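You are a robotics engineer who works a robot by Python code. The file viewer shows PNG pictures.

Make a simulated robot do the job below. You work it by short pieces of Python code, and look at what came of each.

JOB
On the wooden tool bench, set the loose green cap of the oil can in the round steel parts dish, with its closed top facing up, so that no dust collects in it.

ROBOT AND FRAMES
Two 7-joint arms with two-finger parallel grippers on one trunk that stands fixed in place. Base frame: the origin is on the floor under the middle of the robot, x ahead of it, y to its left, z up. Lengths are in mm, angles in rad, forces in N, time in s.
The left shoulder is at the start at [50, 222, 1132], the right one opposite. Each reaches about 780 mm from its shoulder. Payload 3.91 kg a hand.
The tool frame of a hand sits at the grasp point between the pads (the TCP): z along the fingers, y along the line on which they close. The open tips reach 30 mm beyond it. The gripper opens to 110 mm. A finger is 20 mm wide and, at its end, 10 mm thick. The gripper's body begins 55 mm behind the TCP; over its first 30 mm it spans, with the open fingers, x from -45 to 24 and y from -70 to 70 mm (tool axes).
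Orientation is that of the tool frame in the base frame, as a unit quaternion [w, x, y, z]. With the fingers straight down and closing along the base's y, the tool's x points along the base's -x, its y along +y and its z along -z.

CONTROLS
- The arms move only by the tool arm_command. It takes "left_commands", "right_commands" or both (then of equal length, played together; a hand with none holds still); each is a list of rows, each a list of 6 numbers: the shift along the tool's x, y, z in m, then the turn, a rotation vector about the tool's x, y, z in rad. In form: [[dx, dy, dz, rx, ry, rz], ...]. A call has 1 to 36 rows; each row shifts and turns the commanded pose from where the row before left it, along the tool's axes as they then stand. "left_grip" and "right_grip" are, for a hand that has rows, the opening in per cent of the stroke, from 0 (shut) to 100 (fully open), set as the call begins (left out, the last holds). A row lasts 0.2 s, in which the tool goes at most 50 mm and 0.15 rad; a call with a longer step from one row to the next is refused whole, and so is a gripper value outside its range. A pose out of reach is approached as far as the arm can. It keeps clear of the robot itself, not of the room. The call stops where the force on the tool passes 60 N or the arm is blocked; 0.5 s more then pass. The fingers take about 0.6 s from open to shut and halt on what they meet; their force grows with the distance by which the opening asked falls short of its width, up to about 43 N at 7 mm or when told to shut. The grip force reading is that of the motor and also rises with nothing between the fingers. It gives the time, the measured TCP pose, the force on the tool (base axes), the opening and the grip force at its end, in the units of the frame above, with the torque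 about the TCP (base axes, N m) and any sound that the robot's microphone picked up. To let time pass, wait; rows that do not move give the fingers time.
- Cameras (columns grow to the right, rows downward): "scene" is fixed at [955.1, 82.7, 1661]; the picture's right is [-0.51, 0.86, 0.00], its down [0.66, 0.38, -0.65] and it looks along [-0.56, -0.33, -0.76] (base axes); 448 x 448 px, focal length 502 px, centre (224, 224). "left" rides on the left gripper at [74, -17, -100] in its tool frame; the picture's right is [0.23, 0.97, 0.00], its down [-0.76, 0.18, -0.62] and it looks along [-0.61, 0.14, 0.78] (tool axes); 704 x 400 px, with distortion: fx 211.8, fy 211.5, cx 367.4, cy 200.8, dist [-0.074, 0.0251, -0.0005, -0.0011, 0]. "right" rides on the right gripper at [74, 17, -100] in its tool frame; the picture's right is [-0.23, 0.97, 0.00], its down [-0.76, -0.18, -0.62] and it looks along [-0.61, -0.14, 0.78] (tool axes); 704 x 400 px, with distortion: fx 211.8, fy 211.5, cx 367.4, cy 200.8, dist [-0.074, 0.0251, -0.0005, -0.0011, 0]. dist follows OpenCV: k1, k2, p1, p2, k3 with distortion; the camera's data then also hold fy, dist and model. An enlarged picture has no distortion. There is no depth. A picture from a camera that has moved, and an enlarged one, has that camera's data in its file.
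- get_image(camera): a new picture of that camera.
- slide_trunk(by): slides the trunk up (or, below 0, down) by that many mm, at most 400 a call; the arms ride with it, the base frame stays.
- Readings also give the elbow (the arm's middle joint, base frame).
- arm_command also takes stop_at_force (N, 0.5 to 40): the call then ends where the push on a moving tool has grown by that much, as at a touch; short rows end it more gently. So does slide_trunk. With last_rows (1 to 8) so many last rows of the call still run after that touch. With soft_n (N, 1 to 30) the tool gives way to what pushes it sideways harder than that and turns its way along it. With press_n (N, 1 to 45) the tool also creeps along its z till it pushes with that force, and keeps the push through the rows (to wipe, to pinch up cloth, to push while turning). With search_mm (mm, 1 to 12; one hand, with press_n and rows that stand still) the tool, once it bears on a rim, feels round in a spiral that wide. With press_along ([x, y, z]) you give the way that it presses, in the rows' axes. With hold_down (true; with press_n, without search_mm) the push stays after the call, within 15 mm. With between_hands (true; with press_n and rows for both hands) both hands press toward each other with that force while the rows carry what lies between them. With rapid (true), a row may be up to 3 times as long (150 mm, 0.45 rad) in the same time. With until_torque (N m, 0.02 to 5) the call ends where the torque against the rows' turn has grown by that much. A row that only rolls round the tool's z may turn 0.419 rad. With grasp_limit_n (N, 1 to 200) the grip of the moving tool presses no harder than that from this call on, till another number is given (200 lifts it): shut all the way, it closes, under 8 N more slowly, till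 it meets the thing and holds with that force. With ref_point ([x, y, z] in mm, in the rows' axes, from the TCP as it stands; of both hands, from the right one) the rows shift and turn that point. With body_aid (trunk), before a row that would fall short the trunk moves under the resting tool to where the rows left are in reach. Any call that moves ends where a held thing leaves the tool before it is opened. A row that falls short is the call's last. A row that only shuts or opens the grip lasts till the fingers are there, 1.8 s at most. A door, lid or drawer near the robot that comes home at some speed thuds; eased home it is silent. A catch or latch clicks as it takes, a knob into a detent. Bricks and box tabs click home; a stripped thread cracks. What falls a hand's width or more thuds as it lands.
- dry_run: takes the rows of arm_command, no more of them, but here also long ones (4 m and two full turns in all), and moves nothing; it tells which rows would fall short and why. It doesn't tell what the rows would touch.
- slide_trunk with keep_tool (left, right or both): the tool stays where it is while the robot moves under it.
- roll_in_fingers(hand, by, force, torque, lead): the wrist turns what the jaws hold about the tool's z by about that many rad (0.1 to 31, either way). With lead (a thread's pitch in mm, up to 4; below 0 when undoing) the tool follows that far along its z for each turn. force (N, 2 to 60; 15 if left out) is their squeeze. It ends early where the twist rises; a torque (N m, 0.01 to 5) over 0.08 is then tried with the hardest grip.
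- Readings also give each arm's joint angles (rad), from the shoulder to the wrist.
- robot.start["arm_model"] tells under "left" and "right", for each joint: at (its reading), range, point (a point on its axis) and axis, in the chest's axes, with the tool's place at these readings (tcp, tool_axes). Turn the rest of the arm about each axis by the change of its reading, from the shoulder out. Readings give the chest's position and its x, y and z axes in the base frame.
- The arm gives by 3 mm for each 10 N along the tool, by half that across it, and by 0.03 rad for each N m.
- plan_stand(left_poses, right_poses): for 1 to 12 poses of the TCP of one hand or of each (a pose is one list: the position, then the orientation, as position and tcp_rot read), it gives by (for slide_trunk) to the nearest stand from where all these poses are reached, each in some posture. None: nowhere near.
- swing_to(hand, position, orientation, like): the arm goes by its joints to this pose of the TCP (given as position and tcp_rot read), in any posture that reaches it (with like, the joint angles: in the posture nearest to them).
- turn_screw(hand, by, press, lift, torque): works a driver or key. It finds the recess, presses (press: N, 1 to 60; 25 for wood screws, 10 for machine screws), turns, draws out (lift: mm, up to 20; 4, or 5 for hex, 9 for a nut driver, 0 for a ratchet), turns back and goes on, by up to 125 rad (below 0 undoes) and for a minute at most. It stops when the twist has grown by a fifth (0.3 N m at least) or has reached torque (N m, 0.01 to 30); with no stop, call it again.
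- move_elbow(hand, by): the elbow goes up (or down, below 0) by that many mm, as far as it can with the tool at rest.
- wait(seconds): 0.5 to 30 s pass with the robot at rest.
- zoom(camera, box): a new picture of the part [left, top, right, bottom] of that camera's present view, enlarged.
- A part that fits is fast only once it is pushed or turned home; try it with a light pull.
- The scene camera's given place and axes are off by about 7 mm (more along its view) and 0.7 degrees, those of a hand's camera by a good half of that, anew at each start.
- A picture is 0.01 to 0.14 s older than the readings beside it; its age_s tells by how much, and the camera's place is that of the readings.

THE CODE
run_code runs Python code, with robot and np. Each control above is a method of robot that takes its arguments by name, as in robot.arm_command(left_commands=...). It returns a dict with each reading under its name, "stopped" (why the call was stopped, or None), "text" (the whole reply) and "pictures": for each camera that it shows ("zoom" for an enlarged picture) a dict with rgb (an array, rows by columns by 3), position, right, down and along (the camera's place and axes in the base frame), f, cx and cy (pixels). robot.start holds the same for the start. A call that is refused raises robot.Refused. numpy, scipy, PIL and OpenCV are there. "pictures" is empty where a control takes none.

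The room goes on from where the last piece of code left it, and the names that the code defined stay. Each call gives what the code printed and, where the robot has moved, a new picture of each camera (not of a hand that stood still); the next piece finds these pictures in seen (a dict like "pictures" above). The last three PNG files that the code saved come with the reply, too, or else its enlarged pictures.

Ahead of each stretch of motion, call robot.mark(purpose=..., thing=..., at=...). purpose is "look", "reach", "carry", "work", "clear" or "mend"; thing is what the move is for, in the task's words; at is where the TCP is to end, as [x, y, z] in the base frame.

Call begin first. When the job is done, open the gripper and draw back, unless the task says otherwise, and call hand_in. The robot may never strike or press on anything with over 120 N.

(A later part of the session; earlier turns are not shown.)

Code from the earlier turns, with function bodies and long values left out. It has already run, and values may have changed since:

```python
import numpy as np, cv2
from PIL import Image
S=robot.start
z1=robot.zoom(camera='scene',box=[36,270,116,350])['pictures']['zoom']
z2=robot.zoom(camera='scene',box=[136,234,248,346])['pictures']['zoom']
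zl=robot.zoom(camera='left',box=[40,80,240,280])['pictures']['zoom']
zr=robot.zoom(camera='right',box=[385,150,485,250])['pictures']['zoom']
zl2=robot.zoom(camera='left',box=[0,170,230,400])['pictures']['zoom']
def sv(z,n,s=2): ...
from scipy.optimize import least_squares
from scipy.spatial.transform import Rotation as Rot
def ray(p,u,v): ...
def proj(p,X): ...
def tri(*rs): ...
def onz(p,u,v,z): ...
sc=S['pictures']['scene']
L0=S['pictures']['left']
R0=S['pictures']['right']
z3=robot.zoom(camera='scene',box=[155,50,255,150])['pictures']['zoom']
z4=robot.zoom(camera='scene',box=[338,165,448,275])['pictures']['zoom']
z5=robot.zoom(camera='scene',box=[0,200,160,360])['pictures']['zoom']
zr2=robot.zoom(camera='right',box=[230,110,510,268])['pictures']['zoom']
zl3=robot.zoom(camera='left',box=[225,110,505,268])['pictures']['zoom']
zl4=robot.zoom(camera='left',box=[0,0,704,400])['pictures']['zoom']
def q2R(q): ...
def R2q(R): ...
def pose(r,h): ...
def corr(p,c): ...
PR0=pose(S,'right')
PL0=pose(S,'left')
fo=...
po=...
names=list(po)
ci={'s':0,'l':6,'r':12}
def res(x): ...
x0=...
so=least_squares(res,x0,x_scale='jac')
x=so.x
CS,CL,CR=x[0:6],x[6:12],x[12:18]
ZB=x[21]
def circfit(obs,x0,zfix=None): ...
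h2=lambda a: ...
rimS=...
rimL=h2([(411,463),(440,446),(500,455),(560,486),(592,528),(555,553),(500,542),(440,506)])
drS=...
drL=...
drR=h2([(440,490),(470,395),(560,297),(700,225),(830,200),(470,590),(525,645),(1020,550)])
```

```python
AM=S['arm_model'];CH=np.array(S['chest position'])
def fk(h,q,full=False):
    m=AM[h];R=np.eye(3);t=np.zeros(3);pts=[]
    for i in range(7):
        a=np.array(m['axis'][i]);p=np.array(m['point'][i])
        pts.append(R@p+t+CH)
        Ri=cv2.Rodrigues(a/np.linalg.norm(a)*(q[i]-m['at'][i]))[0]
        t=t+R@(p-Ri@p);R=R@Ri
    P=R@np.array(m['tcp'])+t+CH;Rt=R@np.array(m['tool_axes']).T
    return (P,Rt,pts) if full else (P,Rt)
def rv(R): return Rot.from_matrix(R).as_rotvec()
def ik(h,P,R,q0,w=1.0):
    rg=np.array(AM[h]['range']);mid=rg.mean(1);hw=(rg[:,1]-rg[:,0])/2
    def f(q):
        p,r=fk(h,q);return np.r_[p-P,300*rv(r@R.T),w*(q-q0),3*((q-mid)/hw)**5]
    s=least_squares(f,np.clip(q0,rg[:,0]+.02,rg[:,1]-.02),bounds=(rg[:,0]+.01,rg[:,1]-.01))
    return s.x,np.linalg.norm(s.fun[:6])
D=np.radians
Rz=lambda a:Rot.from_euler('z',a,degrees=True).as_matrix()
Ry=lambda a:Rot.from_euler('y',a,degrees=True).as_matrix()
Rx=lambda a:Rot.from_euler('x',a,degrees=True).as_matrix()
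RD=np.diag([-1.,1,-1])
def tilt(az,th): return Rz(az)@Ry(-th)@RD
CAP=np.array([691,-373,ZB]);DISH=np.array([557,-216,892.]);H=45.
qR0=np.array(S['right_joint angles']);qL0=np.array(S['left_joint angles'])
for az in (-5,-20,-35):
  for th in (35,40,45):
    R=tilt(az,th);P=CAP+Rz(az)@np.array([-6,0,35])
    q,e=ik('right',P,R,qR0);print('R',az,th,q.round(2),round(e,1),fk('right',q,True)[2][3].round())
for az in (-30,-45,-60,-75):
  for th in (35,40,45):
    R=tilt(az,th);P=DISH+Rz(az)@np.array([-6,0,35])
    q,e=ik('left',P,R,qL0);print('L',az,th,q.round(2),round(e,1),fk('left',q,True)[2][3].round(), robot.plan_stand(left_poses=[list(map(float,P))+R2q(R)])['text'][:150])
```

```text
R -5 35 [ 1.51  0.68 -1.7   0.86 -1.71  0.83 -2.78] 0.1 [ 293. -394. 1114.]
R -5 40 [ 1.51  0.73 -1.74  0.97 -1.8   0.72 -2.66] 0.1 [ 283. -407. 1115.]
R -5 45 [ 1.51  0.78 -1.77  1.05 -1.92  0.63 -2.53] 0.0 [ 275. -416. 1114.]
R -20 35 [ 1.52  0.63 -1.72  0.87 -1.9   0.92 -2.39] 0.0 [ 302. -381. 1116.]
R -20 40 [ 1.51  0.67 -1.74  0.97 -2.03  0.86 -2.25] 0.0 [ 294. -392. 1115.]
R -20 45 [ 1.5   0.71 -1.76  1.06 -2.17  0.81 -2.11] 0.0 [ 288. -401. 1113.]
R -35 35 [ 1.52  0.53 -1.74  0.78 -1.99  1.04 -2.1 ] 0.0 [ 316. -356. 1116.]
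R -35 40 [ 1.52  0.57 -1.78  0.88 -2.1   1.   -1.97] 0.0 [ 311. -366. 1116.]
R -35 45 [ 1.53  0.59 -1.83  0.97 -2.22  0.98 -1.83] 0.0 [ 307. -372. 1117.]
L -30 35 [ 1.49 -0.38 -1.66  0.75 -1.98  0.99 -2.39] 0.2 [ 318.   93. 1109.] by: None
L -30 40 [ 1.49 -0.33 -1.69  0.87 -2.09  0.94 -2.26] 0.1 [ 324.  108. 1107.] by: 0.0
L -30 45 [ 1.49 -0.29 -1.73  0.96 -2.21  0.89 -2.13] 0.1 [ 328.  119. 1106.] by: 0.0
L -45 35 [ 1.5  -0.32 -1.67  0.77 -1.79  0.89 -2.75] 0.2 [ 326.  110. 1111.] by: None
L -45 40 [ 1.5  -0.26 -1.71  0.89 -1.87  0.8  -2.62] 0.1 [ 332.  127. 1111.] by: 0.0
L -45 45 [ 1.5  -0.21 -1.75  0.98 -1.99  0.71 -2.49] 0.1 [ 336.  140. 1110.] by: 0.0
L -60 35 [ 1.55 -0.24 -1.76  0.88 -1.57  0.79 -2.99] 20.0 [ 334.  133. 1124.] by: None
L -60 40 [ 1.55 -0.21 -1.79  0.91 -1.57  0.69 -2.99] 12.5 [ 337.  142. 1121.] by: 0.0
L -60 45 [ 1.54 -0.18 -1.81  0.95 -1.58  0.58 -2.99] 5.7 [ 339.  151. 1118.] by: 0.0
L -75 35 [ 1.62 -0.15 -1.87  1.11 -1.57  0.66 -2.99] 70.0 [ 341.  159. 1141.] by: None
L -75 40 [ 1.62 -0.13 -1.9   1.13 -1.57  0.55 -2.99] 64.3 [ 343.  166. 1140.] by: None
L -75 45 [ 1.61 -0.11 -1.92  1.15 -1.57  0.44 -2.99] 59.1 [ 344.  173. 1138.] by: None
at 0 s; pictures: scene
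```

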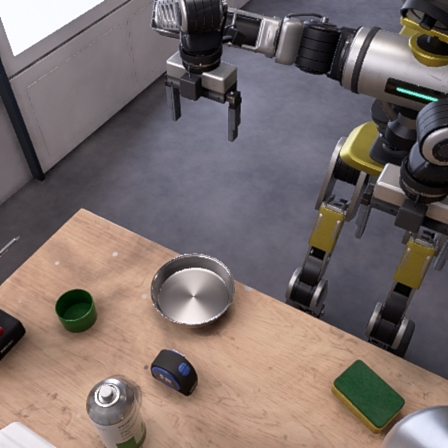

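```python
import time
THR,THL=40,42
OFF=np.array([-6,0,35.])
RG=tilt(-20,THR);PG=CAP+Rz(-20)@OFF
RP=tilt(-40,THL);PP=DISH+Rz(-40)@OFF
qG,_=ik('right',PG,RG,qR0);qP,_=ik('left',PP,RP,qL0)
print(qG,qP)
def hand_poses(M,RC,gam):
    # M cap middle; RC cap frame (z: closed -> open, x: right hand's forward)
    O=M-RC[:,2]*H/2
    pr=O+RC@OFF;rr=RC@tilt(0,THR)
    RF=RC@Rz(gam)@Rx(180);OF=M+RC[:,2]*H/2
    return pr,rr,OF+RF@OFF,RF@tilt(0,THL)
rg=np.array(AM['left']['range']);mid=rg.mean(1);hw=(rg[:,1]-rg[:,0])/2
sols=[]
t0=time.time()
for gam in (90,-90):
  for roll in (-90,-30,30,90,150):
    RC0=Ry(roll)@Rx(90)
    def f(x):
        M=x[:3];RC=Rot.from_rotvec(x[3:6]).as_matrix()@RC0;qr=x[6:13];ql=x[13:20]
        pr,rr,pl,rl=hand_poses(M,RC,gam)
        a,b,er=fk('right',qr,True);c,d,el=fk('left',ql,True)
        return np.r_[a-pr,300*rv(b@rr.T),c-pl,300*rv(d@rl.T),qr-qG,.7*(ql-qP),.7*(ql-qL0),3*((qr-mid)/hw)**5,3*((ql-mid)/hw)**5,(M-[500,-120,1100])/[100,100,40],rv(rr@RG.T),.7*rv(rl@RP.T),.7*rv(rl@RD.T)]
    s=least_squares(f,np.r_[480,-100,1100,0,0,0,qR0,qL0],x_scale=np.r_[[300]*3,[1]*17],max_nfev=80)
    x=s.x;RC=Rot.from_rotvec(x[3:6]).as_matrix()@RC0
    pr,rr,pl,rl=hand_poses(x[:3],RC,gam)
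    sols.append((s.cost,gam,x[:3],RC,x[6:13],x[13:]))
    print(gam,roll,round(s.cost,2),x[:3].round(),'a',RC[:,2],'zR',rr[:,2],'zL',rl[:,2],'\n  ',x[6:13].round(2),x[13:].round(2),round(time.time()-t0))
```

```text
[ 1.511  0.675 -1.74   0.973 -2.028  0.858 -2.25 ] [ 1.497 -0.259 -1.716  0.932 -2.008  0.811 -2.433]
90 -90 6.35 [ 583. -119. 1102.] a [-0.173 -0.909 -0.379] zR [ 0.349  0.893 -0.282] zL [ 0.49  -0.864 -0.112] 
   [ 1.38  0.84 -1.2   1.42 -0.8   0.81 -1.23] [ 1.35  0.32 -1.27  1.44 -1.86  0.31 -1.98] 1
90 -30 6.28 [ 581. -120. 1102.] a [-0.167 -0.934 -0.317] zR [ 0.37   0.867 -0.333] zL [ 0.486 -0.874 -0.028] 
   [ 1.43  0.86 -1.24  1.46 -0.87  0.8  -1.2 ] [ 1.3   0.32 -1.26  1.45 -1.85  0.22 -2.04] 1
90 30 6.28 [ 581. -120. 1102.] a [-0.167 -0.934 -0.317] zR [ 0.37   0.867 -0.333] zL [ 0.486 -0.874 -0.028] 
   [ 1.43  0.86 -1.24  1.46 -0.87  0.8  -1.2 ] [ 1.3   0.32 -1.26  1.45 -1.85  0.22 -2.04] 1
90 90 6.28 [ 581. -120. 1102.] a [-0.167 -0.934 -0.317] zR [ 0.37   0.867 -0.333] zL [ 0.486 -0.874 -0.028] 
   [ 1.43  0.86 -1.24  1.46 -0.87  0.8  -1.2 ] [ 1.3   0.32 -1.26  1.45 -1.85  0.22 -2.04] 1
90 150 6.28 [ 581. -120. 1102.] a [-0.167 -0.934 -0.317] zR [ 0.37   0.867 -0.333] zL [ 0.486 -0.874 -0.028] 
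   [ 1.43  0.86 -1.24  1.46 -0.87  0.8  -1.2 ] [ 1.3   0.32 -1.26  1.45 -1.85  0.21 -2.04] 1
-90 -90 5.47 [ 574. -130. 1103.] a [-0.172 -0.848  0.501] zR [ 0.719  0.684 -0.125] zL [ 0.119 -0.983 -0.14 ] 
   [ 1.42  1.03 -1.39  1.86 -1.91  0.2  -1.98] [ 1.3   0.16 -1.05  1.07 -0.97  0.78 -1.45] 2
-90 -30 5.47 [ 574. -130. 1103.] a [-0.172 -0.848  0.501] zR [ 0.719  0.684 -0.125] zL [ 0.119 -0.983 -0.14 ] 
   [ 1.42  1.03 -1.39  1.86 -1.91  0.2  -1.98] [ 1.3   0.16 -1.05  1.07 -0.97  0.78 -1.45] 2
-90 30 5.47 [ 574. -130. 1103.] a [-0.172 -0.848  0.501] zR [ 0.719  0.684 -0.125] zL [ 0.119 -0.983 -0.14 ] 
   [ 1.42  1.03 -1.39  1.86 -1.91  0.2  -1.98] [ 1.3   0.16 -1.05  1.07 -0.97  0.78 -1.45] 2
-90 90 5.47 [ 574. -130. 1103.] a [-0.172 -0.848  0.501] zR [ 0.719  0.684 -0.125] zL [ 0.119 -0.983 -0.14 ] 
   [ 1.42  1.03 -1.39  1.86 -1.91  0.2  -1.98] [ 1.3   0.16 -1.05  1.07 -0.97  0.78 -1.45] 2
-90 150 15.65 [ 372.  -95. 1114.] a [-0.053 -0.739 -0.671] zR [-0.596  0.537  0.597] zL [ 0.044 -0.999 -0.01 ] 
   [ 1.03  0.65 -1.21  1.46  0.21  1.67 -0.4 ] [ 1.71  0.64 -1.77  2.07 -2.21 -0.19 -2.34] 3
at 0 s; pictures: none, as the robot has not moved
```

```python
sols2=[]
for s0 in (sols[1],sols[6]):
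    gam=s0[1];RC0=s0[3]
    def f(x):
        M=x[:3];RC=Rot.from_rotvec(x[3:6]).as_matrix()@RC0;qr=x[6:13];ql=x[13:20]
        pr,rr,pl,rl=hand_poses(M,RC,gam)
        a,b=fk('right',qr);c,d=fk('left',ql)
        return np.r_[a-pr,300*rv(b@rr.T),c-pl,300*rv(d@rl.T),qr-qG,.7*(ql-qP),.7*(ql-qL0),3*((qr-mid)/hw)**5,3*((ql-mid)/hw)**5,(M-[520,-120,1090])/[100,100,20],rv(rr@RG.T),.7*rv(rl@RP.T),.7*rv(rl@RD.T),10*max(0,.55-qr[5]),10*max(0,.6-ql[5])]
    s=least_squares(f,np.r_[s0[2],0,0,0,s0[4],s0[5]],x_scale=np.r_[[300]*3,[1]*17],max_nfev=200)
    x=s.x;RC=Rot.from_rotvec(x[3:6]).as_matrix()@RC0
    pr,rr,pl,rl=hand_poses(x[:3],RC,gam)
    sols2.append((s.cost,gam,x[:3],RC,x[6:13],x[13:]))
    print(gam,round(s.cost,2),x[:3].round(),'a',RC[:,2],'\nR',rr.T,'\nL',rl.T,'\n  ',x[6:13].round(2),x[13:].round(2))
    print(np.array(fk('right',x[6:13],True)[2])[[3,5]],np.array(fk('left',x[13:],True)[2])[[3,5]])
def rows(p0,ps):
    out=[];P,R=p0
    for p,r in ps:
        out.append([float(v) for v in np.r_[R.T@(p-P)/1000,rv(R.T@r)]]);P,R=p,r
    return out
for s0 in sols2:
    pr,rr,pl,rl=hand_poses(s0[2],s0[3],s0[1])
    PRE=(PG-RG[:,2]*90,RG)
    Rs=[PRE,(PG,RG),(PG+[-15,5,70],RG),(pr,rr),(pr,rr),(pr-90*rr[:,2],rr),(np.array([500,-420,1100.]),rr),(np.array([500,-420,1100.]),rr)]
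    Ls=[PL0,PL0,PL0,(pl-90*rl[:,2],rl),(pl,rl),(pl,rl),(PP+[0,0,60],RP),(PP,RP)]
    print(robot.dry_run(right_commands=rows(PR0,Rs),left_commands=rows(PL0,Ls))['text'])
```

```text
90 6.3 [ 584. -111. 1091.] a [-0.206 -0.872 -0.443] 
R [[-0.032  0.253  0.967]
 [ 0.955 -0.279  0.104]
 [ 0.296  0.926 -0.233]] 
L [[-0.847 -0.377 -0.374]
 [ 0.214  0.402 -0.89 ]
 [ 0.486 -0.835 -0.26 ]] 
   [ 1.32  0.8  -1.16  1.36 -0.71  0.86 -1.2 ] [ 1.28  0.28 -1.1   1.43 -1.9   0.59 -1.99]
[[ 266.386 -421.758 1086.342]
 [ 523.752 -300.199 1134.874]] [[ 331.753  286.774 1058.363]
 [ 488.448   60.338 1145.095]]
-90 5.46 [ 574. -119. 1091.] a [-0.117 -0.768  0.63 ] 
R [[-0.67   0.464 -0.579]
 [-0.199  0.639  0.743]
 [ 0.715  0.613 -0.336]] 
L [[-0.226 -0.039  0.973]
 [-0.973 -0.038 -0.227]
 [ 0.046 -0.999 -0.029]] 
   [ 1.44  0.96 -1.31  1.86 -1.94  0.54 -1.88] [ 1.22  0.14 -0.98  0.99 -0.82  0.88 -1.49]
[[ 236.525 -453.654 1113.003]
 [ 430.504 -245.355 1161.505]] [[ 333.16   248.154 1042.248]
 [ 565.194   84.108 1093.199]]
every row is in reach
every row is in reach
at 0 s; pictures: scene
```

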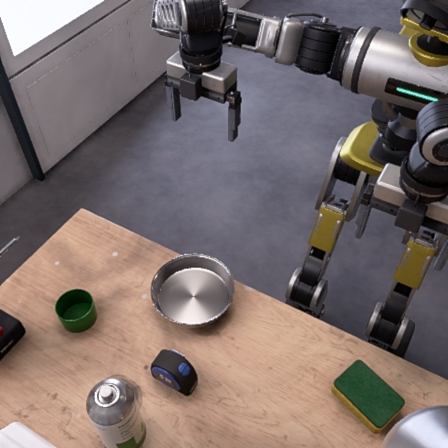

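```python
z6=robot.zoom(camera='scene',box=[320,320,448,448])['pictures']['zoom']
zr3=robot.zoom(camera='right',box=[520,130,704,380])['pictures']['zoom']
zl5=robot.zoom(camera='left',box=[420,160,704,400])['pictures']['zoom']
sv(z6,'a.png');sv(zr3,'b.png');sv(zl5,'c.png')
for z in (900,1000,1100,1200,1300): print(z,[onz(corr(sc,CS),u,v,z).round() for u,v in ((384,440),(400,419),(425,408),(447,406))])
```

```text
900 [array([634., 164., 900.]), array([592., 175., 900.]), array([557., 203., 900.]), array([537., 231., 900.])]
1000 [array([ 676.,  154., 1000.]), array([ 640.,  163., 1000.]), array([ 609.,  188., 1000.]), array([ 592.,  213., 1000.])]
1100 [array([ 719.,  144., 1100.]), array([ 688.,  152., 1100.]), array([ 662.,  173., 1100.]), array([ 647.,  194., 1100.])]
1200 [array([ 762.,  134., 1200.]), array([ 736.,  141., 1200.]), array([ 715.,  158., 1200.]), array([ 703.,  175., 1200.])]
1300 [array([ 804.,  124., 1300.]), array([ 785.,  129., 1300.]), array([ 768.,  143., 1300.]), array([ 758.,  156., 1300.])]
at 0 s; pictures: a.png, b.png, c.png
```

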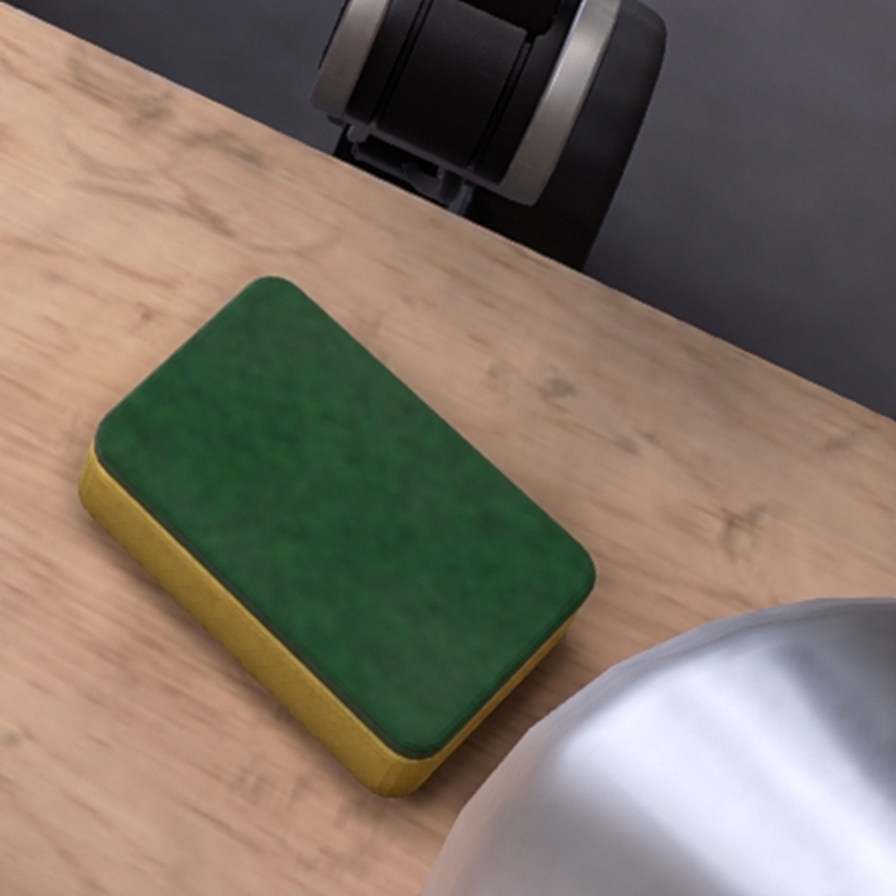

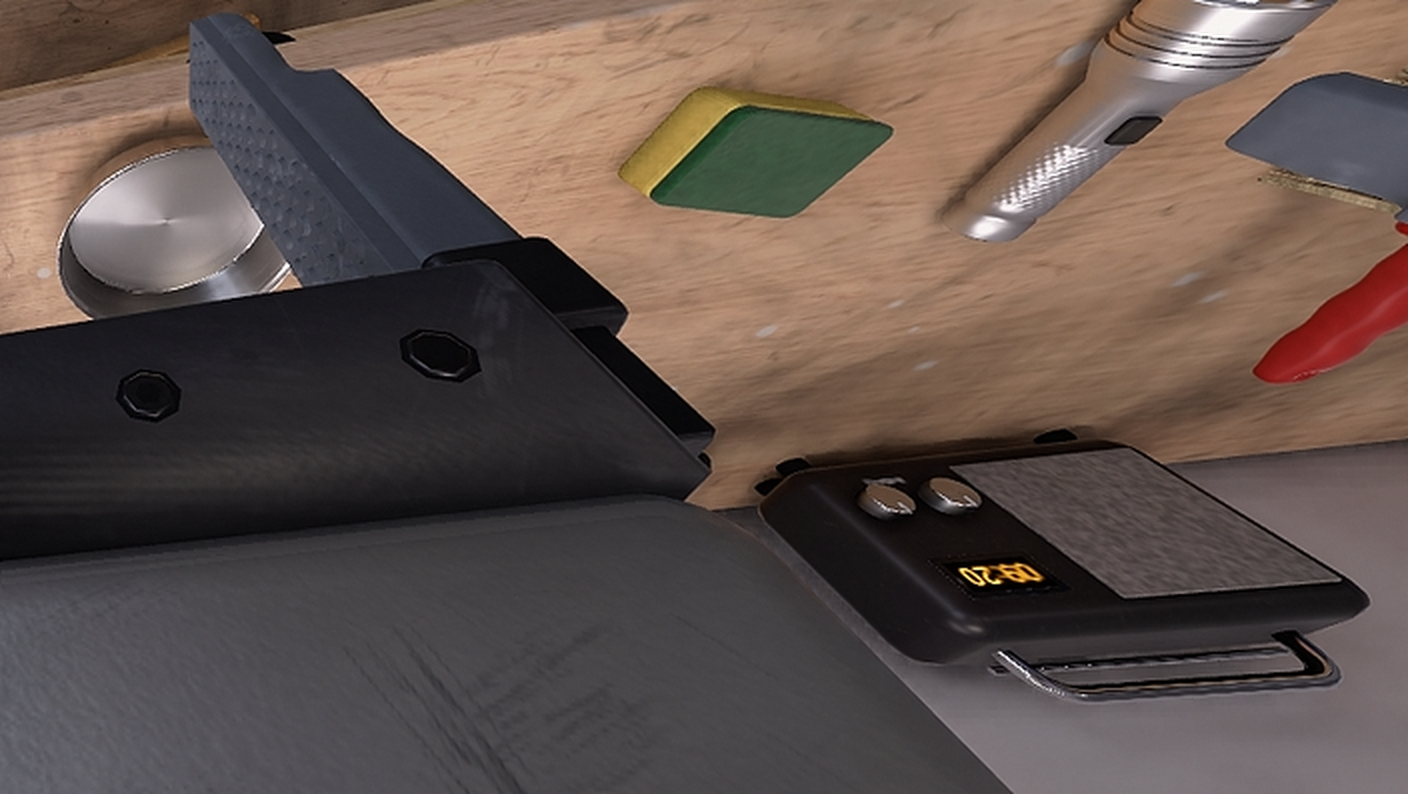

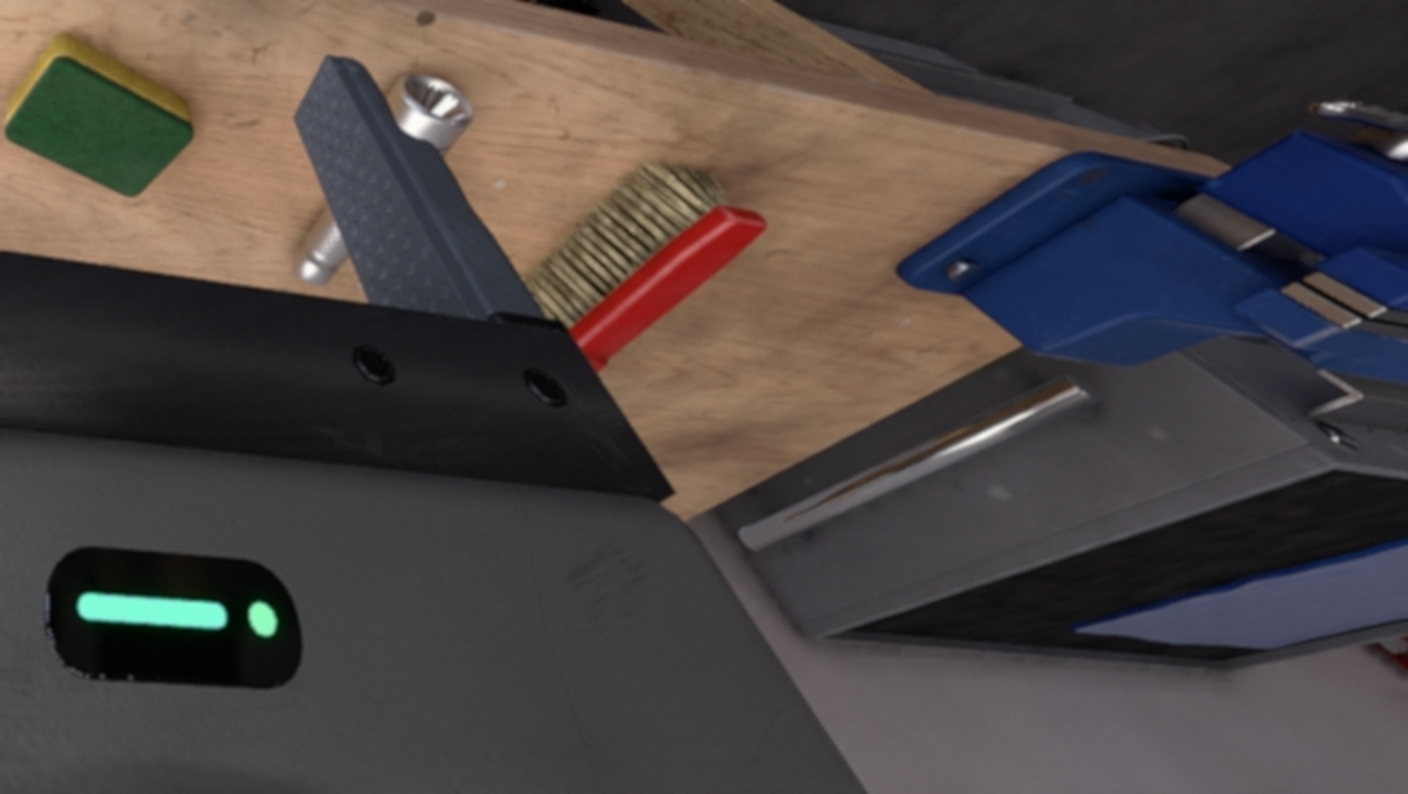

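```python
zr4=robot.zoom(camera='right',box=[660,130,704,400])['pictures']['zoom']
print({a:b for a,b in zr4.items() if a!='rgb'})
im=cv2.resize(zr4['rgb'],None,fx=2,fy=2,interpolation=cv2.INTER_CUBIC)
for z in range(950,1400,50):
    u,v=proj(corr(zr4,CR),onz(corr(sc,CS),425,415,z))[0]*2
    print(z,round(u),round(v))
    cv2.circle(im,(int(u),int(v)),4,(255,0,0),-1);cv2.putText(im,str(z),(int(u),int(v)),0,.6,(255,255,0),1)
Image.fromarray(im).save('a.png')
```

```text
{'position': array([ 269.1, -296.6, 1219.6]), 'right': array([ 0.228,  0.974, -0.001]), 'down': array([ 0.761, -0.178,  0.624]), 'along': array([ 0.607, -0.143, -0.782]), 'f': 304.8, 'cx': -29.4, 'cy': 106.2, 'age_s': 0.022}
950 959 191
1000 1030 293
1050 1112 410
1100 1208 548
1150 1322 711
1200 1460 908
1250 1629 1150
1300 1842 1455
1350 2118 1850
at 0 s; pictures: a.png
```

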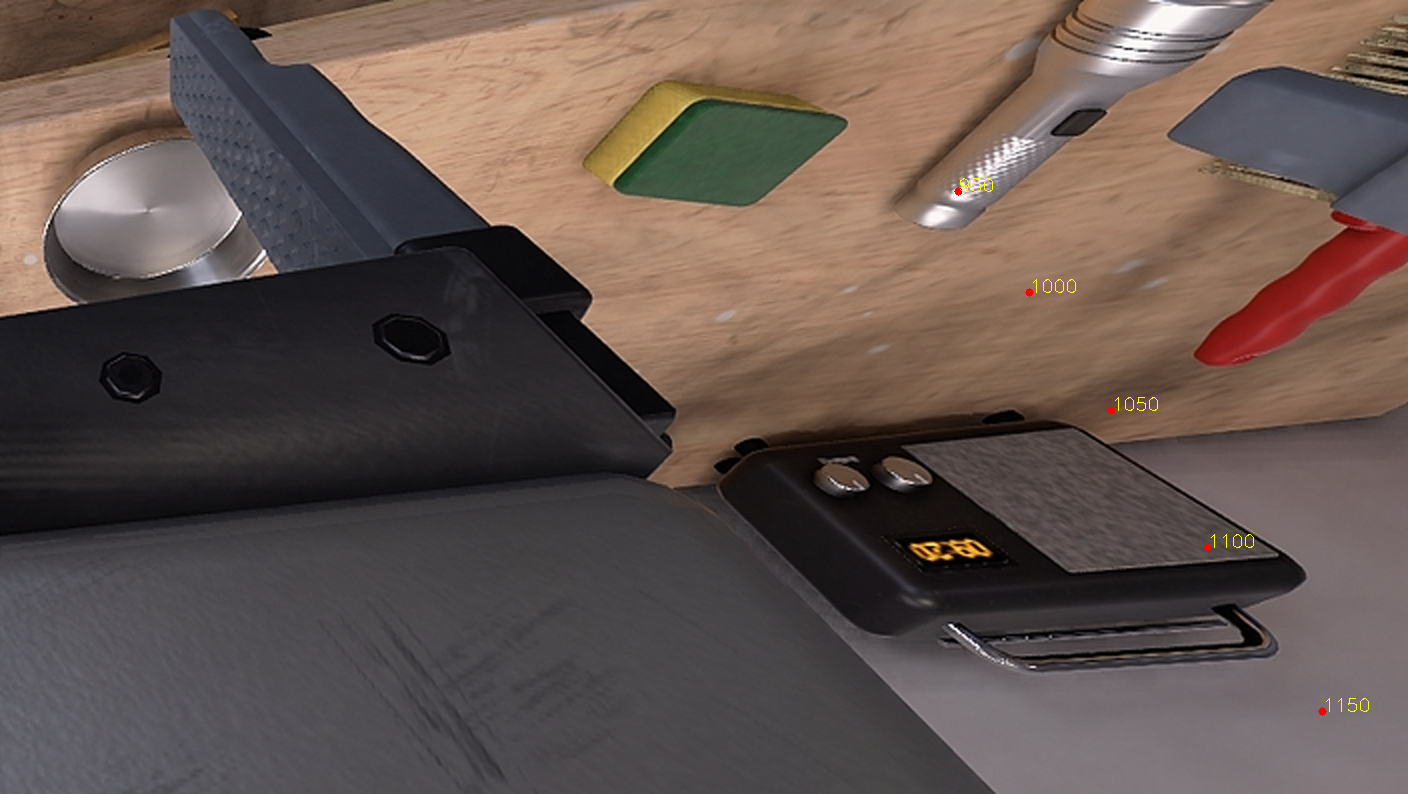

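```python
from math import comb
def ease(t,a=.25):
    v=1/(1-a)
    return v*t*t/(2*a) if t<a else (1-v*(1-t)**2/(2*a) if t>1-a else v*(t-a/2))
def path(p0,p1,n,via=(),rot=(0,1)):
    C=[np.array(p0[0],float)]+[np.array(v,float) for v in via]+[np.array(p1[0],float)];m=len(C)-1
    w=rv(p0[1].T@p1[1]);out=[]
    for i in range(1,n+1):
        t=i/n;s=ease(t)
        p=sum(comb(m,k)*s**k*(1-s)**(m-k)*C[k] for k in range(m+1))
        u=ease(float(np.clip((t-rot[0])/(rot[1]-rot[0]),0,1)),.2)
        out.append((p,p0[1]@Rot.from_rotvec(w*u).as_matrix()))
    return out
def chk(rw):
    a=np.array(rw);return np.linalg.norm(a[:,:3],axis=1).max()*1000,np.linalg.norm(a[:,3:],axis=1).max()
PRE=(PG-RG[:,2]*80,RG)
rw=rows(PR0,path(PR0,PRE,12,via=[PRE[0]-RG[:,2]*90]))
print(chk(rw));d=robot.dry_run(right_commands=rw);print(d['text'])
if 'every row' in d['text']:
    robot.mark(purpose='reach',thing='green cap of the oil can',at=[float(v) for v in PG])
    r=robot.arm_command(right_commands=rw);print(r['text']);print(PRE[0],R2q(RG))
```

```text
(np.float64(47.231685555110616), np.float64(0.08069662492051728))
every row is in reach
time: 2.9
left_position: [427.7, 76.7, 1100.7]
left_tcp_rot: [0.0, 0.0, 1.0, 0.001]
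left_contact_force: [-0.4, 0.0, -0.2]
left_torque: [-0.03, 0.0, 0.0]
left_grip_width: 109.8
left_gripper_force: 0.1
left_joint angles: [1.847, 0.44, -1.407, 1.613, -1.3, 1.834, -1.911]
left_elbow: [316.6, 331.1, 1210.7]
right_position: [633.7, -351.4, 974.9]
right_tcp_rot: [0.335, 0.16, 0.927, -0.059]
right_contact_force: [-0.2, -0.2, -0.6]
right_torque: [-0.01, 0.04, 0.0]
right_grip_width: 109.9
right_gripper_force: 0.0
right_joint angles: [1.562, 0.857, -1.595, 1.368, -2.14, 1.11, -2.143]
right_elbow: [260.4, -432.3, 1128.4]
right joints allow a turn about the tool's z of: [5.585, -0.873]
trunk travel left (down, up): [-374.0, 108.0]
chest position: [0.1, 0.6, 1132.8]
chest axes: [[1.0, 0.0, 0.0], [0.0, 1.0, 0.0], [0.0, 0.0, 1.0]]
[ 637.04  -353.36   975.568] [0.33682408883346515, 0.16317591116653482, 0.9254165783983233, -0.0593911746138847]
at 3 s; pictures: scene, right
```

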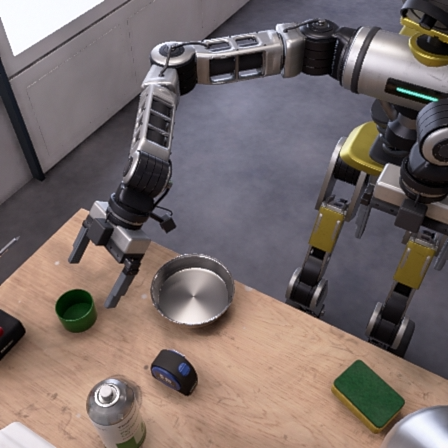

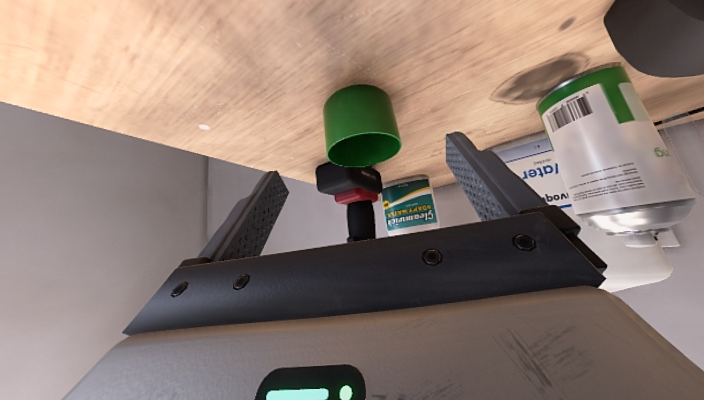

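```python
za=robot.zoom(camera='right',box=[270,70,460,178])['pictures']['zoom']
zb=robot.zoom(camera='right',box=[180,60,480,230])['pictures']['zoom']
g=robot.zoom(camera='scene',box=[45,190,195,340]);zc=g['pictures']['zoom']
print(g['text'],g.keys())
P1=pose(r,'right');print(P1[0]+P1[1]@[74,17,-100],za['position'],PR0[1].T@(R0['position']-PR0[0]),P1[1].T@(za['position']-P1[0]))
sv(za,'a.png');sv(zb,'b.png');sv(zc,'c.png')
```

```text
2.99 times; it has an f, cx and cy of its own dict_keys(['stopped', 'text', '2.99 times; it has an f, cx and cy of its own', 'pictures'])
[ 525.614 -294.729 1004.409] [ 528.1 -293.6 1006.4] [ 73.839  18.952 -99.848] [  71.215   18.895 -100.279]
at 3 s; pictures: a.png, b.png, c.png
```

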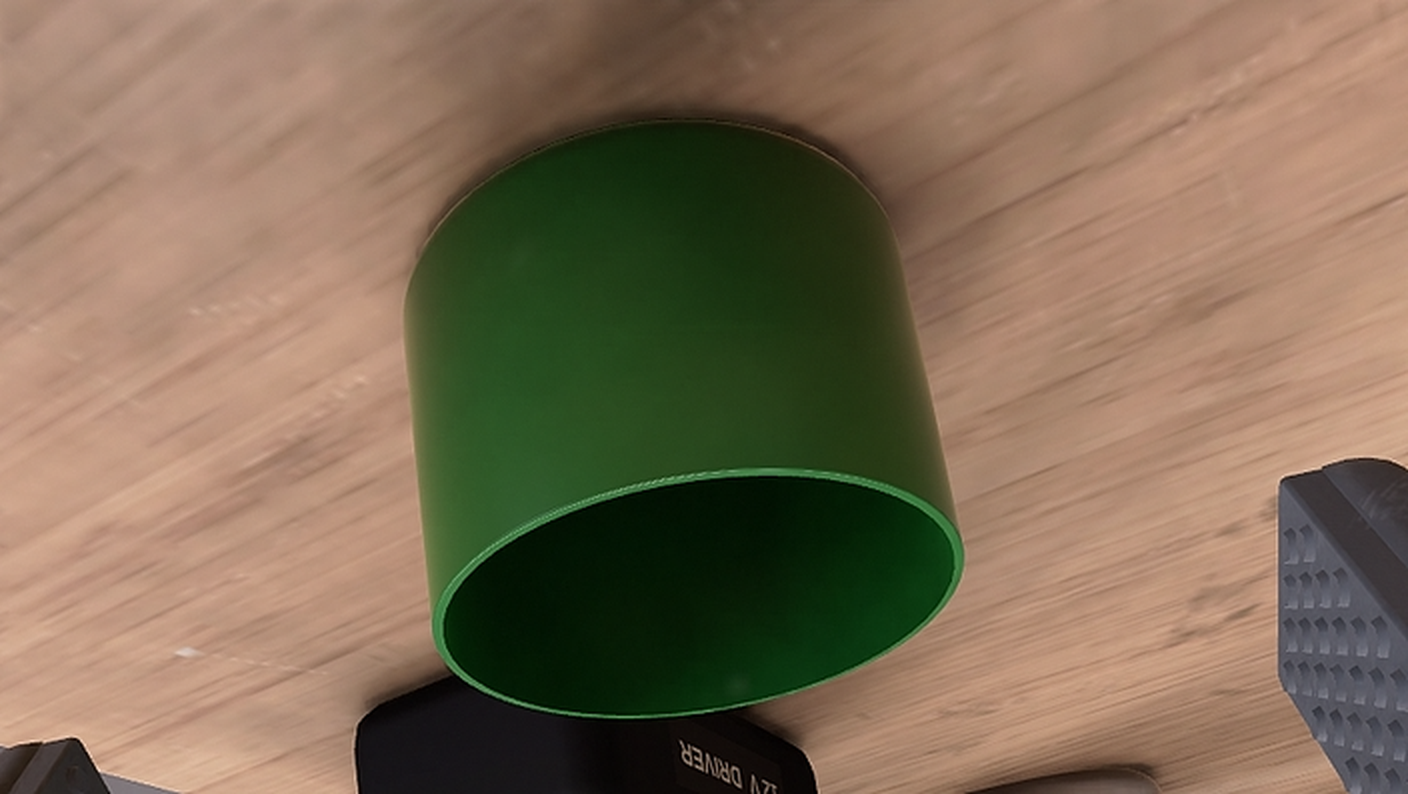

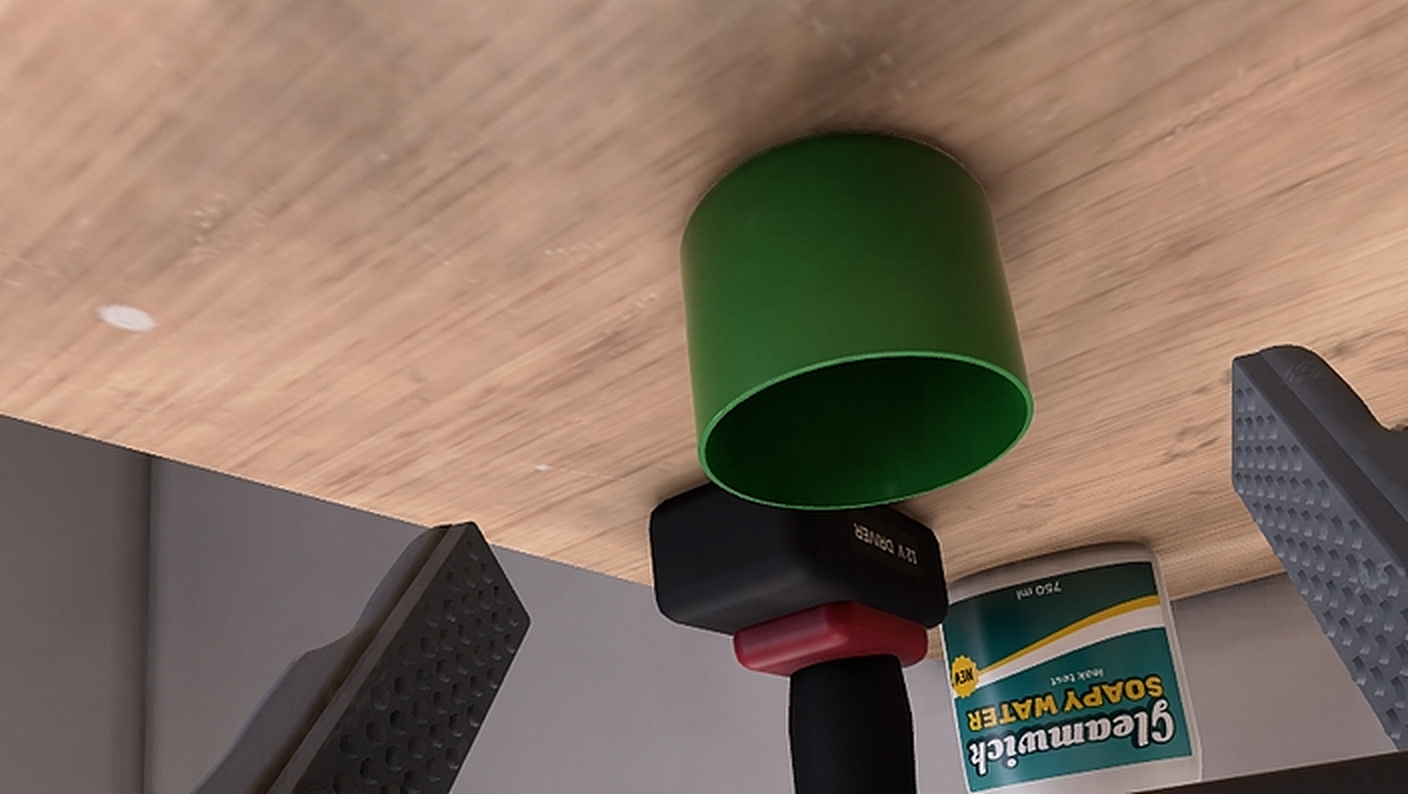

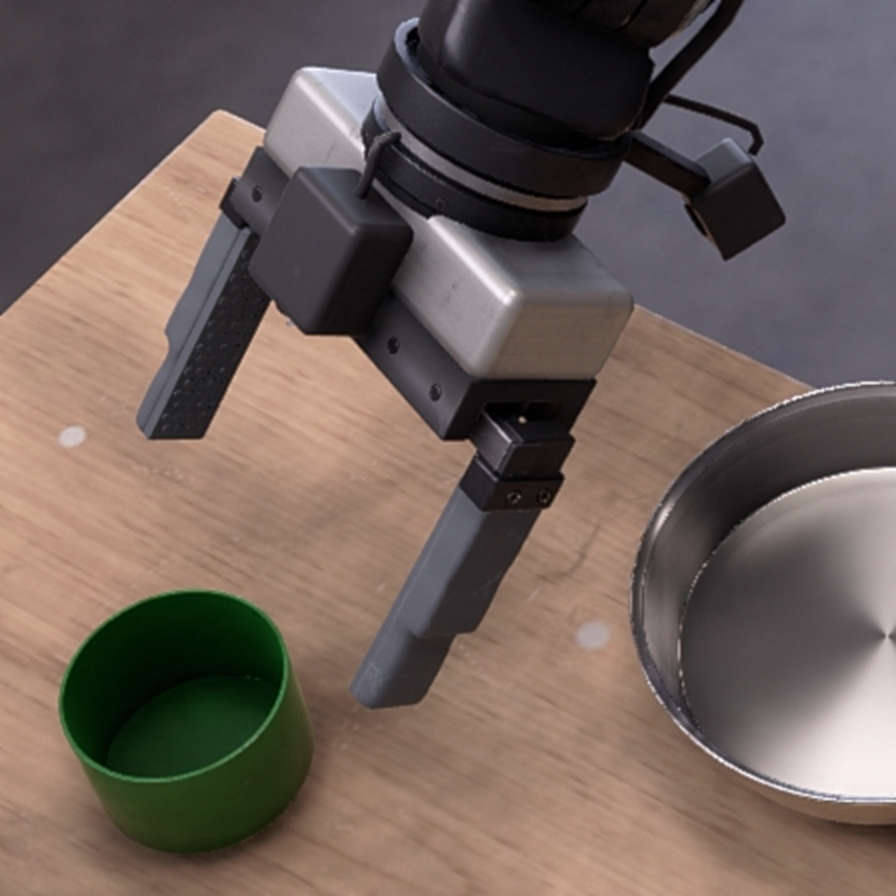

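```python
camM=lambda p:np.stack([p['right'],p['down'],p['along']],1)
MNT={'right':(PR0[1].T@(R0['position']-PR0[0]),PR0[1].T@camM(R0)),'left':(PL0[1].T@(L0['position']-PL0[0]),PL0[1].T@camM(L0))}
def tool_from(p,h):
    R=Rot.from_matrix(camM(p)@MNT[h][1].T).as_matrix();return p['position']-R@MNT[h][0],R
def now(h): return tool_from(robot.get_image(camera=h)['pictures'][h],h)
P1=tool_from(za,'right');print(P1[0],R2q(P1[1]),now('right')[0])
fo+=[('s',zc,(149,439),P1,-1,-1),('s',zc,(203,438),P1,1,-1),('s',zc,(351,689),P1,-1,1)]
po['B'].append(('r',zb,(127,318)));po['E'].append(('r',za,(186,653)))
rimR=h2([(432,628),(455,572),(520,524),(620,486),(750,467),(860,475),(930,502),(965,555),(935,617),(860,668),(760,704),(640,719),(530,709),(460,678)])
def res2(x):
    c=x[-4:];r=list(res(x[:-4]))
    for k,p,pts,s in (('s',z1,rimS,.8),('l',zl,rimL,1.5),('r',za,rimR,.4)):
        q=corr(p,x[ci[k]:ci[k]+6]);r+=[(np.linalg.norm(onz(q,u,v,c[3])[:2]-c[:2])-c[2])/s for u,v in pts]
    return np.array(r)
so2=least_squares(res2,np.r_[so.x,691,-373,32.7,924.7],x_scale='jac');x=so2.x
print(so2.cost,x[:18].reshape(3,6),x[18:22],x[22:-4].reshape(-1,3),x[-4:],sep='\n');print(so2.fun.round(1))
CS,CL,CR=x[0:6],x[6:12],x[12:18];ZB=x[21];capc=x[-4:].copy();DISH=x[-7:-4].copy()
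print('cap base',circfit([(corr(z1,CS),[(170,333),(225,352),(280,339),(320,309),(342,270)]),(corr(za,CR),h2([(420,255),(470,192),(560,140),(680,118),(780,132),(860,180),(890,225)]))],[695,-365,33,880]))
```

```text
[ 635.388 -352.105  977.291] [0.33702264270955684, 0.1612955506689982, 0.9257990895551925, -0.05740670182328466] [ 635.388 -352.105  977.291]
31.75634790287851
[[ 2.828  2.958 -7.55   0.012 -0.003  0.01 ]
 [-0.329 -1.45  -5.429 -0.003 -0.007  0.006]
 [ 2.734  2.412  8.751  0.002  0.004 -0.002]]
[  9.495  30.131  56.039 880.73 ]
[[ 543.735 -409.279  880.699]
 [ 617.501 -493.815  880.719]
 [ 595.233 -300.366  880.669]
 [ 485.116 -143.282  880.712]
 [ 719.457 -492.639  880.85 ]
 [ 555.956 -216.446  891.697]]
[ 690.212 -372.039   32.911  927.141]
[ 0.7  0.7 -1.1  1.5 -0.4  1.3 -0.1 -0.6 -1.3 -0.7 -1.5  1.2  1.1  1.   2.1  0.5  0.8 -0.3 -0.5  0.2  2.1 -0.9  0.9 -1.2  0.2 -0.3 -0.3  0.4  1.8
  0.7 -0.2  0.3  0.2 -0.3  0.  -0.4  0.3 -0.   0.9  0.5 -0.5  0.2 -0.4 -0.1  0.6 -0.2 -0.1  0.9 -0.1  0.5 -0.1 -0.1 -0.8 -0.2  0.2 -0.6  0.2 -0.3
  0.1  1.1 -0.1  0.1 -0.2  0.3 -0.7  0.   0.8 -0.   0.2 -0.3 -0.1 -0.8  0.7  0.9 -0.1  0.6 -0.  -1.   0.8  0.6 -0.7  0.5  0.8 -0.4 -0.6 -0.6 -0.3
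 -0.   0.3 -0.2 -0.8 -0.7 -0.6 -0.5 -0.9 -1.2 -0.7 -0.8 -0.3 -0.4 -0.3 -0.8 -1.  -0.7  1.1  1.4 -0.2 -0.2  0.9 -0.9 -0.4  0.6  0.8  0.7  0.3  0.2
  0.1 -0.2 -0.5  0.   1.6  0.6  0.2 -0.3]
cap base (array([ 689.7, -372. ,   31.1,  883.8]), np.float64(0.64))
at 3 s; pictures: none, as the robot has not moved
```

```python
H=46.;CAP=np.array([capc[0],capc[1],ZB]);PG=CAP+Rz(-20)@OFF
rw=rows(PRE,path(PRE,(PG,RG),6));print(chk(rw))
robot.mark(purpose='reach',thing='green cap of the oil can',at=[float(v) for v in PG])
r=robot.arm_command(right_commands=rw);print(r['stopped'],r['right_position'],r['right_contact_force'],PG)
if r['stopped'] is None and np.linalg.norm(np.array(r['right_position'])-PG)<6:
    r=robot.arm_command(right_commands=[[0]*6],right_grip=0,grasp_limit_n=12);print(r['text'])
```

```text
(np.float64(17.379669994725464), np.float64(0.0))
None [683.4, -368.1, 914.5] [-0.4, 0.5, 0.1] [ 684.574 -369.987  915.73 ]
time: 8.0
left_position: [427.7, 76.7, 1100.7]
left_tcp_rot: [0.0, 0.0, 1.0, 0.001]
left_contact_force: [-0.6, 0.4, 0.1]
left_mean force: [0.12, 0.11, 0.03]
left_torque: [0.01, 0.0, 0.04]
left_grip_width: 109.8
left_gripper_force: 0.1
left_joint angles: [1.847, 0.44, -1.407, 1.613, -1.3, 1.834, -1.911]
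left_elbow: [316.6, 331.1, 1210.7]
right_position: [682.6, -366.4, 916.5]
right_tcp_rot: [0.335, 0.163, 0.926, -0.06]
right_contact_force: [0.6, -0.7, 0.1]
right_mean force: [-0.09, 0.01, 0.04]
right_torque: [0.02, -0.02, 0.02]
right_grip_width: 65.3
right_gripper_force: 11.7
right_joint angles: [1.45, 0.684, -1.602, 0.995, -2.11, 0.918, -2.269]
right_elbow: [290.5, -395.1, 1103.8]
right joints allow a turn about the tool's z of: [5.76, -0.698]
trunk travel left (down, up): [-374.0, 108.0]
chest position: [0.1, 0.6, 1132.8]
chest axes: [[1.0, 0.0, 0.0], [0.0, 1.0, 0.0], [0.0, 0.0, 1.0]]
at 8 s; pictures: scene, right
```

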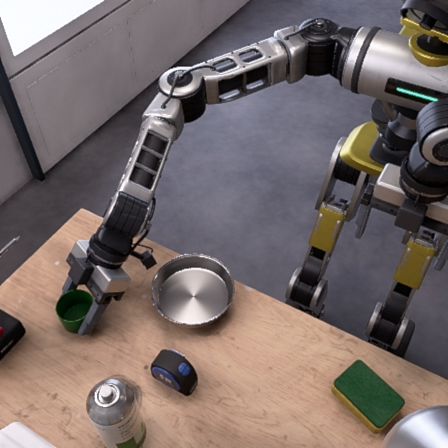

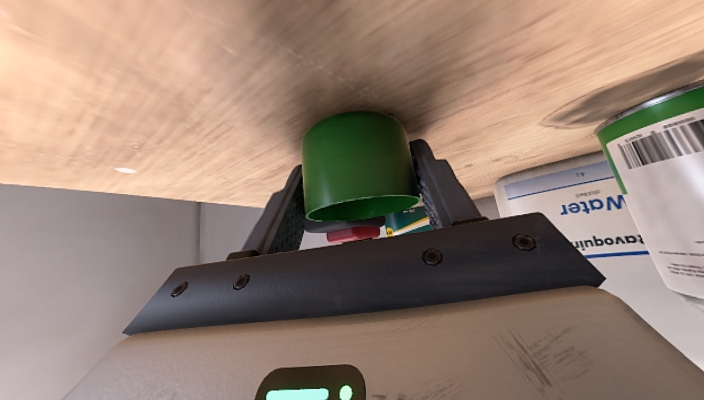

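```python
zg=robot.zoom(camera='right',box=[240,95,490,245])['pictures']['zoom']
zs=robot.zoom(camera='scene',box=[35,240,145,350])['pictures']['zoom']
P2=tool_from(zg,'right');print(P2[0])
def cap_pts(O,a,r=33):
    a=a/np.linalg.norm(a);e1=np.cross(a,[.3,.5,.1]);e1/=np.linalg.norm(e1);e2=np.cross(a,e1)
    t=np.linspace(0,2*np.pi,48,endpoint=False);c=np.outer(np.cos(t),e1)+np.outer(np.sin(t),e2)
    return np.r_[O+a*H+r*c,O+a*3+(r-1.9)*c]
def overlay(p,c,pts,n):
    im=cv2.resize(p['rgb'],None,fx=2,fy=2,interpolation=cv2.INTER_CUBIC)
    for u,v in proj(corr(p,c),pts)*2:
        if abs(u)<5000 and abs(v)<5000: cv2.circle(im,(int(round(u)),int(round(v))),2,(255,60,0),-1)
    Image.fromarray(im).save(n)
oT=P2[1].T@(CAP-P2[0]);print(oT);oT[1]=0;aT=P2[1].T@[0,0,1.];aT[1]=0;print(aT)
pts=cap_pts(P2[0]+P2[1]@oT,P2[1]@aT)
overlay(zg,CR,pts,'a.png');overlay(zs,CS,pts,'b.png')
from scipy.spatial import cKDTree
def box(x,y,z,s=4):
    g=np.stack(np.meshgrid(*[np.linspace(a,b,max(2,int(abs(b-a)/s)+1)) for a,b in (x,y,z)],indexing='ij'),-1)
    m=np.ones(g.shape[:3],bool);m[1:-1,1:-1,1:-1]=False;return g[m]
def grip_pts(h,g):
    cy=17 if h=='right' else -17;P=[]
    for s in (1,-1):
        P+=[box((-10,10),(s*g/2,s*(g/2+11)),(5,30),2),box((-12,12),(s*g/2,s*(g/2+17)),(-80,5),3)]
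    P+=[box((-45,24),(-62,62),(-85,-55)),box((-50,32),(-62,62),(-115,-85)),box((55,105),(cy-22,cy+22),(-135,-85)),box((-45,45),(-45,45),(-230,-115),8)]
    return np.concatenate(P)
W=lambda P,pts:P[0]+pts@P[1].T
_,gam,M,RC,qhr,qhl=sols2[1]
M=np.array([570,-125,1085.])
pr,rr,pl,rl=hand_poses(M,RC,gam)
for gl,gr,bl,br in ((110,65,70,0),(110,65,30,0),(110,65,0,0),(90,65,0,0),(65,65,0,0),(65,88,0,0),(65,88,0,30),(65,88,0,60)):
    a=W((pr-br*rr[:,2],rr),grip_pts('right',gr));b=W((pl-bl*rl[:,2],rl),grip_pts('left',gl))
    print(gl,gr,bl,br,cKDTree(a).query(b)[0].min().round(1))
LPRE=(pl-75*rl[:,2],rl)
N=17
pR=path(P2,(pr,rr),N,via=[P2[0]+[-15,8,100],pr+[20,-90,-10]],rot=(.15,1))
pL=path(PL0,LPRE,N,via=[LPRE[0]-70*rl[:,2]])
rwR=rows(P2,pR);rwL=rows(PL0,pL);print(chk(rwR),chk(rwL))
bit=np.array([[675+i*10,-468,1038.] for i in range(8)])
for A,B in zip(pR,pL):
    a=np.r_[W(A,grip_pts('right',65)),cap_pts(A[0]+A[1]@oT,A[1]@aT)];b=W(B,grip_pts('left',90))
    ov=a[np.linalg.norm(a[:,:2]-DISH[:2],axis=1)<80]
    print(A[0].round(),B[0].round(),'hands',cKDTree(a).query(b)[0].min().round(),'bit',cKDTree(a).query(bit)[0].min().round(),'minz',a[:,2].min().round(),b[:,2].min().round(),'over dish',ov[:,2].min().round() if len(ov) else None,'can',np.linalg.norm(a[:,:2]-[812,-178],axis=1).min().round())
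print(robot.dry_run(right_commands=rwR,left_commands=rwL)['text'])
```

```text
[ 682.    -368.989  917.107]
[16.629 -0.088 33.519]
[-0.642  0.    -0.767]
110 65 70 0 45.7
110 65 30 0 37.1
110 65 0 0 21.7
90 65 0 0 22.0
65 65 0 0 17.2
65 88 0 0 20.2
65 88 0 30 27.4
65 88 0 60 33.6
(np.float64(28.712041817962245), np.float64(0.08729604190630308)) (np.float64(18.985133400545145), np.float64(0.14517752499399278))
[ 682. -369.  920.] [ 430.   76. 1100.] hands 292.0 bit 59.0 minz 886.0 1070.0 over dish 918.0 can 172.0
[ 680. -368.  928.] [ 438.   73. 1100.] hands 285.0 bit 58.0 minz 895.0 1066.0 over dish 926.0 can 172.0
[ 677. -364.  941.] [ 449.   69. 1098.] hands 275.0 bit 56.0 minz 908.0 1061.0 over dish 939.0 can 172.0
[ 671. -358.  959.] [ 465.   63. 1097.] hands 264.0 bit 57.0 minz 925.0 1055.0 over dish 957.0 can 173.0
[ 663. -346.  979.] [ 482.   56. 1095.] hands 255.0 bit 67.0 minz 943.0 1049.0 over dish 977.0 can 173.0
[ 653. -331.  998.] [ 498.   48. 1093.] hands 244.0 bit 83.0 minz 960.0 1045.0 over dish 995.0 can 168.0
[ 642. -313. 1015.] [ 512.   39. 1091.] hands 225.0 bit 102.0 minz 976.0 1041.0 over dish 1010.0 can 164.0
[ 630. -293. 1031.] [ 525.   31. 1090.] hands 203.0 bit 122.0 minz 990.0 1039.0 over dish 1001.0 can 164.0
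[ 618. -271. 1045.] [ 536.   22. 1089.] hands 179.0 bit 144.0 minz 1002.0 1038.0 over dish 1005.0 can 168.0
[ 606. -248. 1057.] [ 545.   13. 1087.] hands 155.0 bit 167.0 minz 1012.0 1039.0 over dish 1014.0 can 171.0
[ 595. -224. 1068.] [ 553.    3. 1086.] hands 129.0 bit 189.0 minz 1022.0 1041.0 over dish 1022.0 can 176.0
[ 585. -200. 1076.] [ 559.   -7. 1086.] hands 98.0 bit 211.0 minz 1029.0 1042.0 over dish 1029.0 can 184.0
[ 575. -177. 1083.] [ 563.  -17. 1085.] hands 70.0 bit 233.0 minz 1035.0 1036.0 over dish 1035.0 can 194.0
[ 569. -158. 1088.] [ 565.  -26. 1085.] hands 51.0 bit 247.0 minz 1039.0 1031.0 over dish 1039.0 can 203.0
[ 565. -145. 1090.] [ 566.  -32. 1084.] hands 43.0 bit 255.0 minz 1042.0 1027.0 over dish 1042.0 can 208.0
[ 563. -137. 1091.] [ 567.  -36. 1084.] hands 36.0 bit 259.0 minz 1043.0 1025.0 over dish 1043.0 can 211.0
[ 563. -134. 1091.] [ 567.  -37. 1084.] hands 34.0 bit 260.0 minz 1043.0 1024.0 over dish 1044.0 can 212.0
every row is in reach
at 8 s; pictures: scene, a.png, b.png
```

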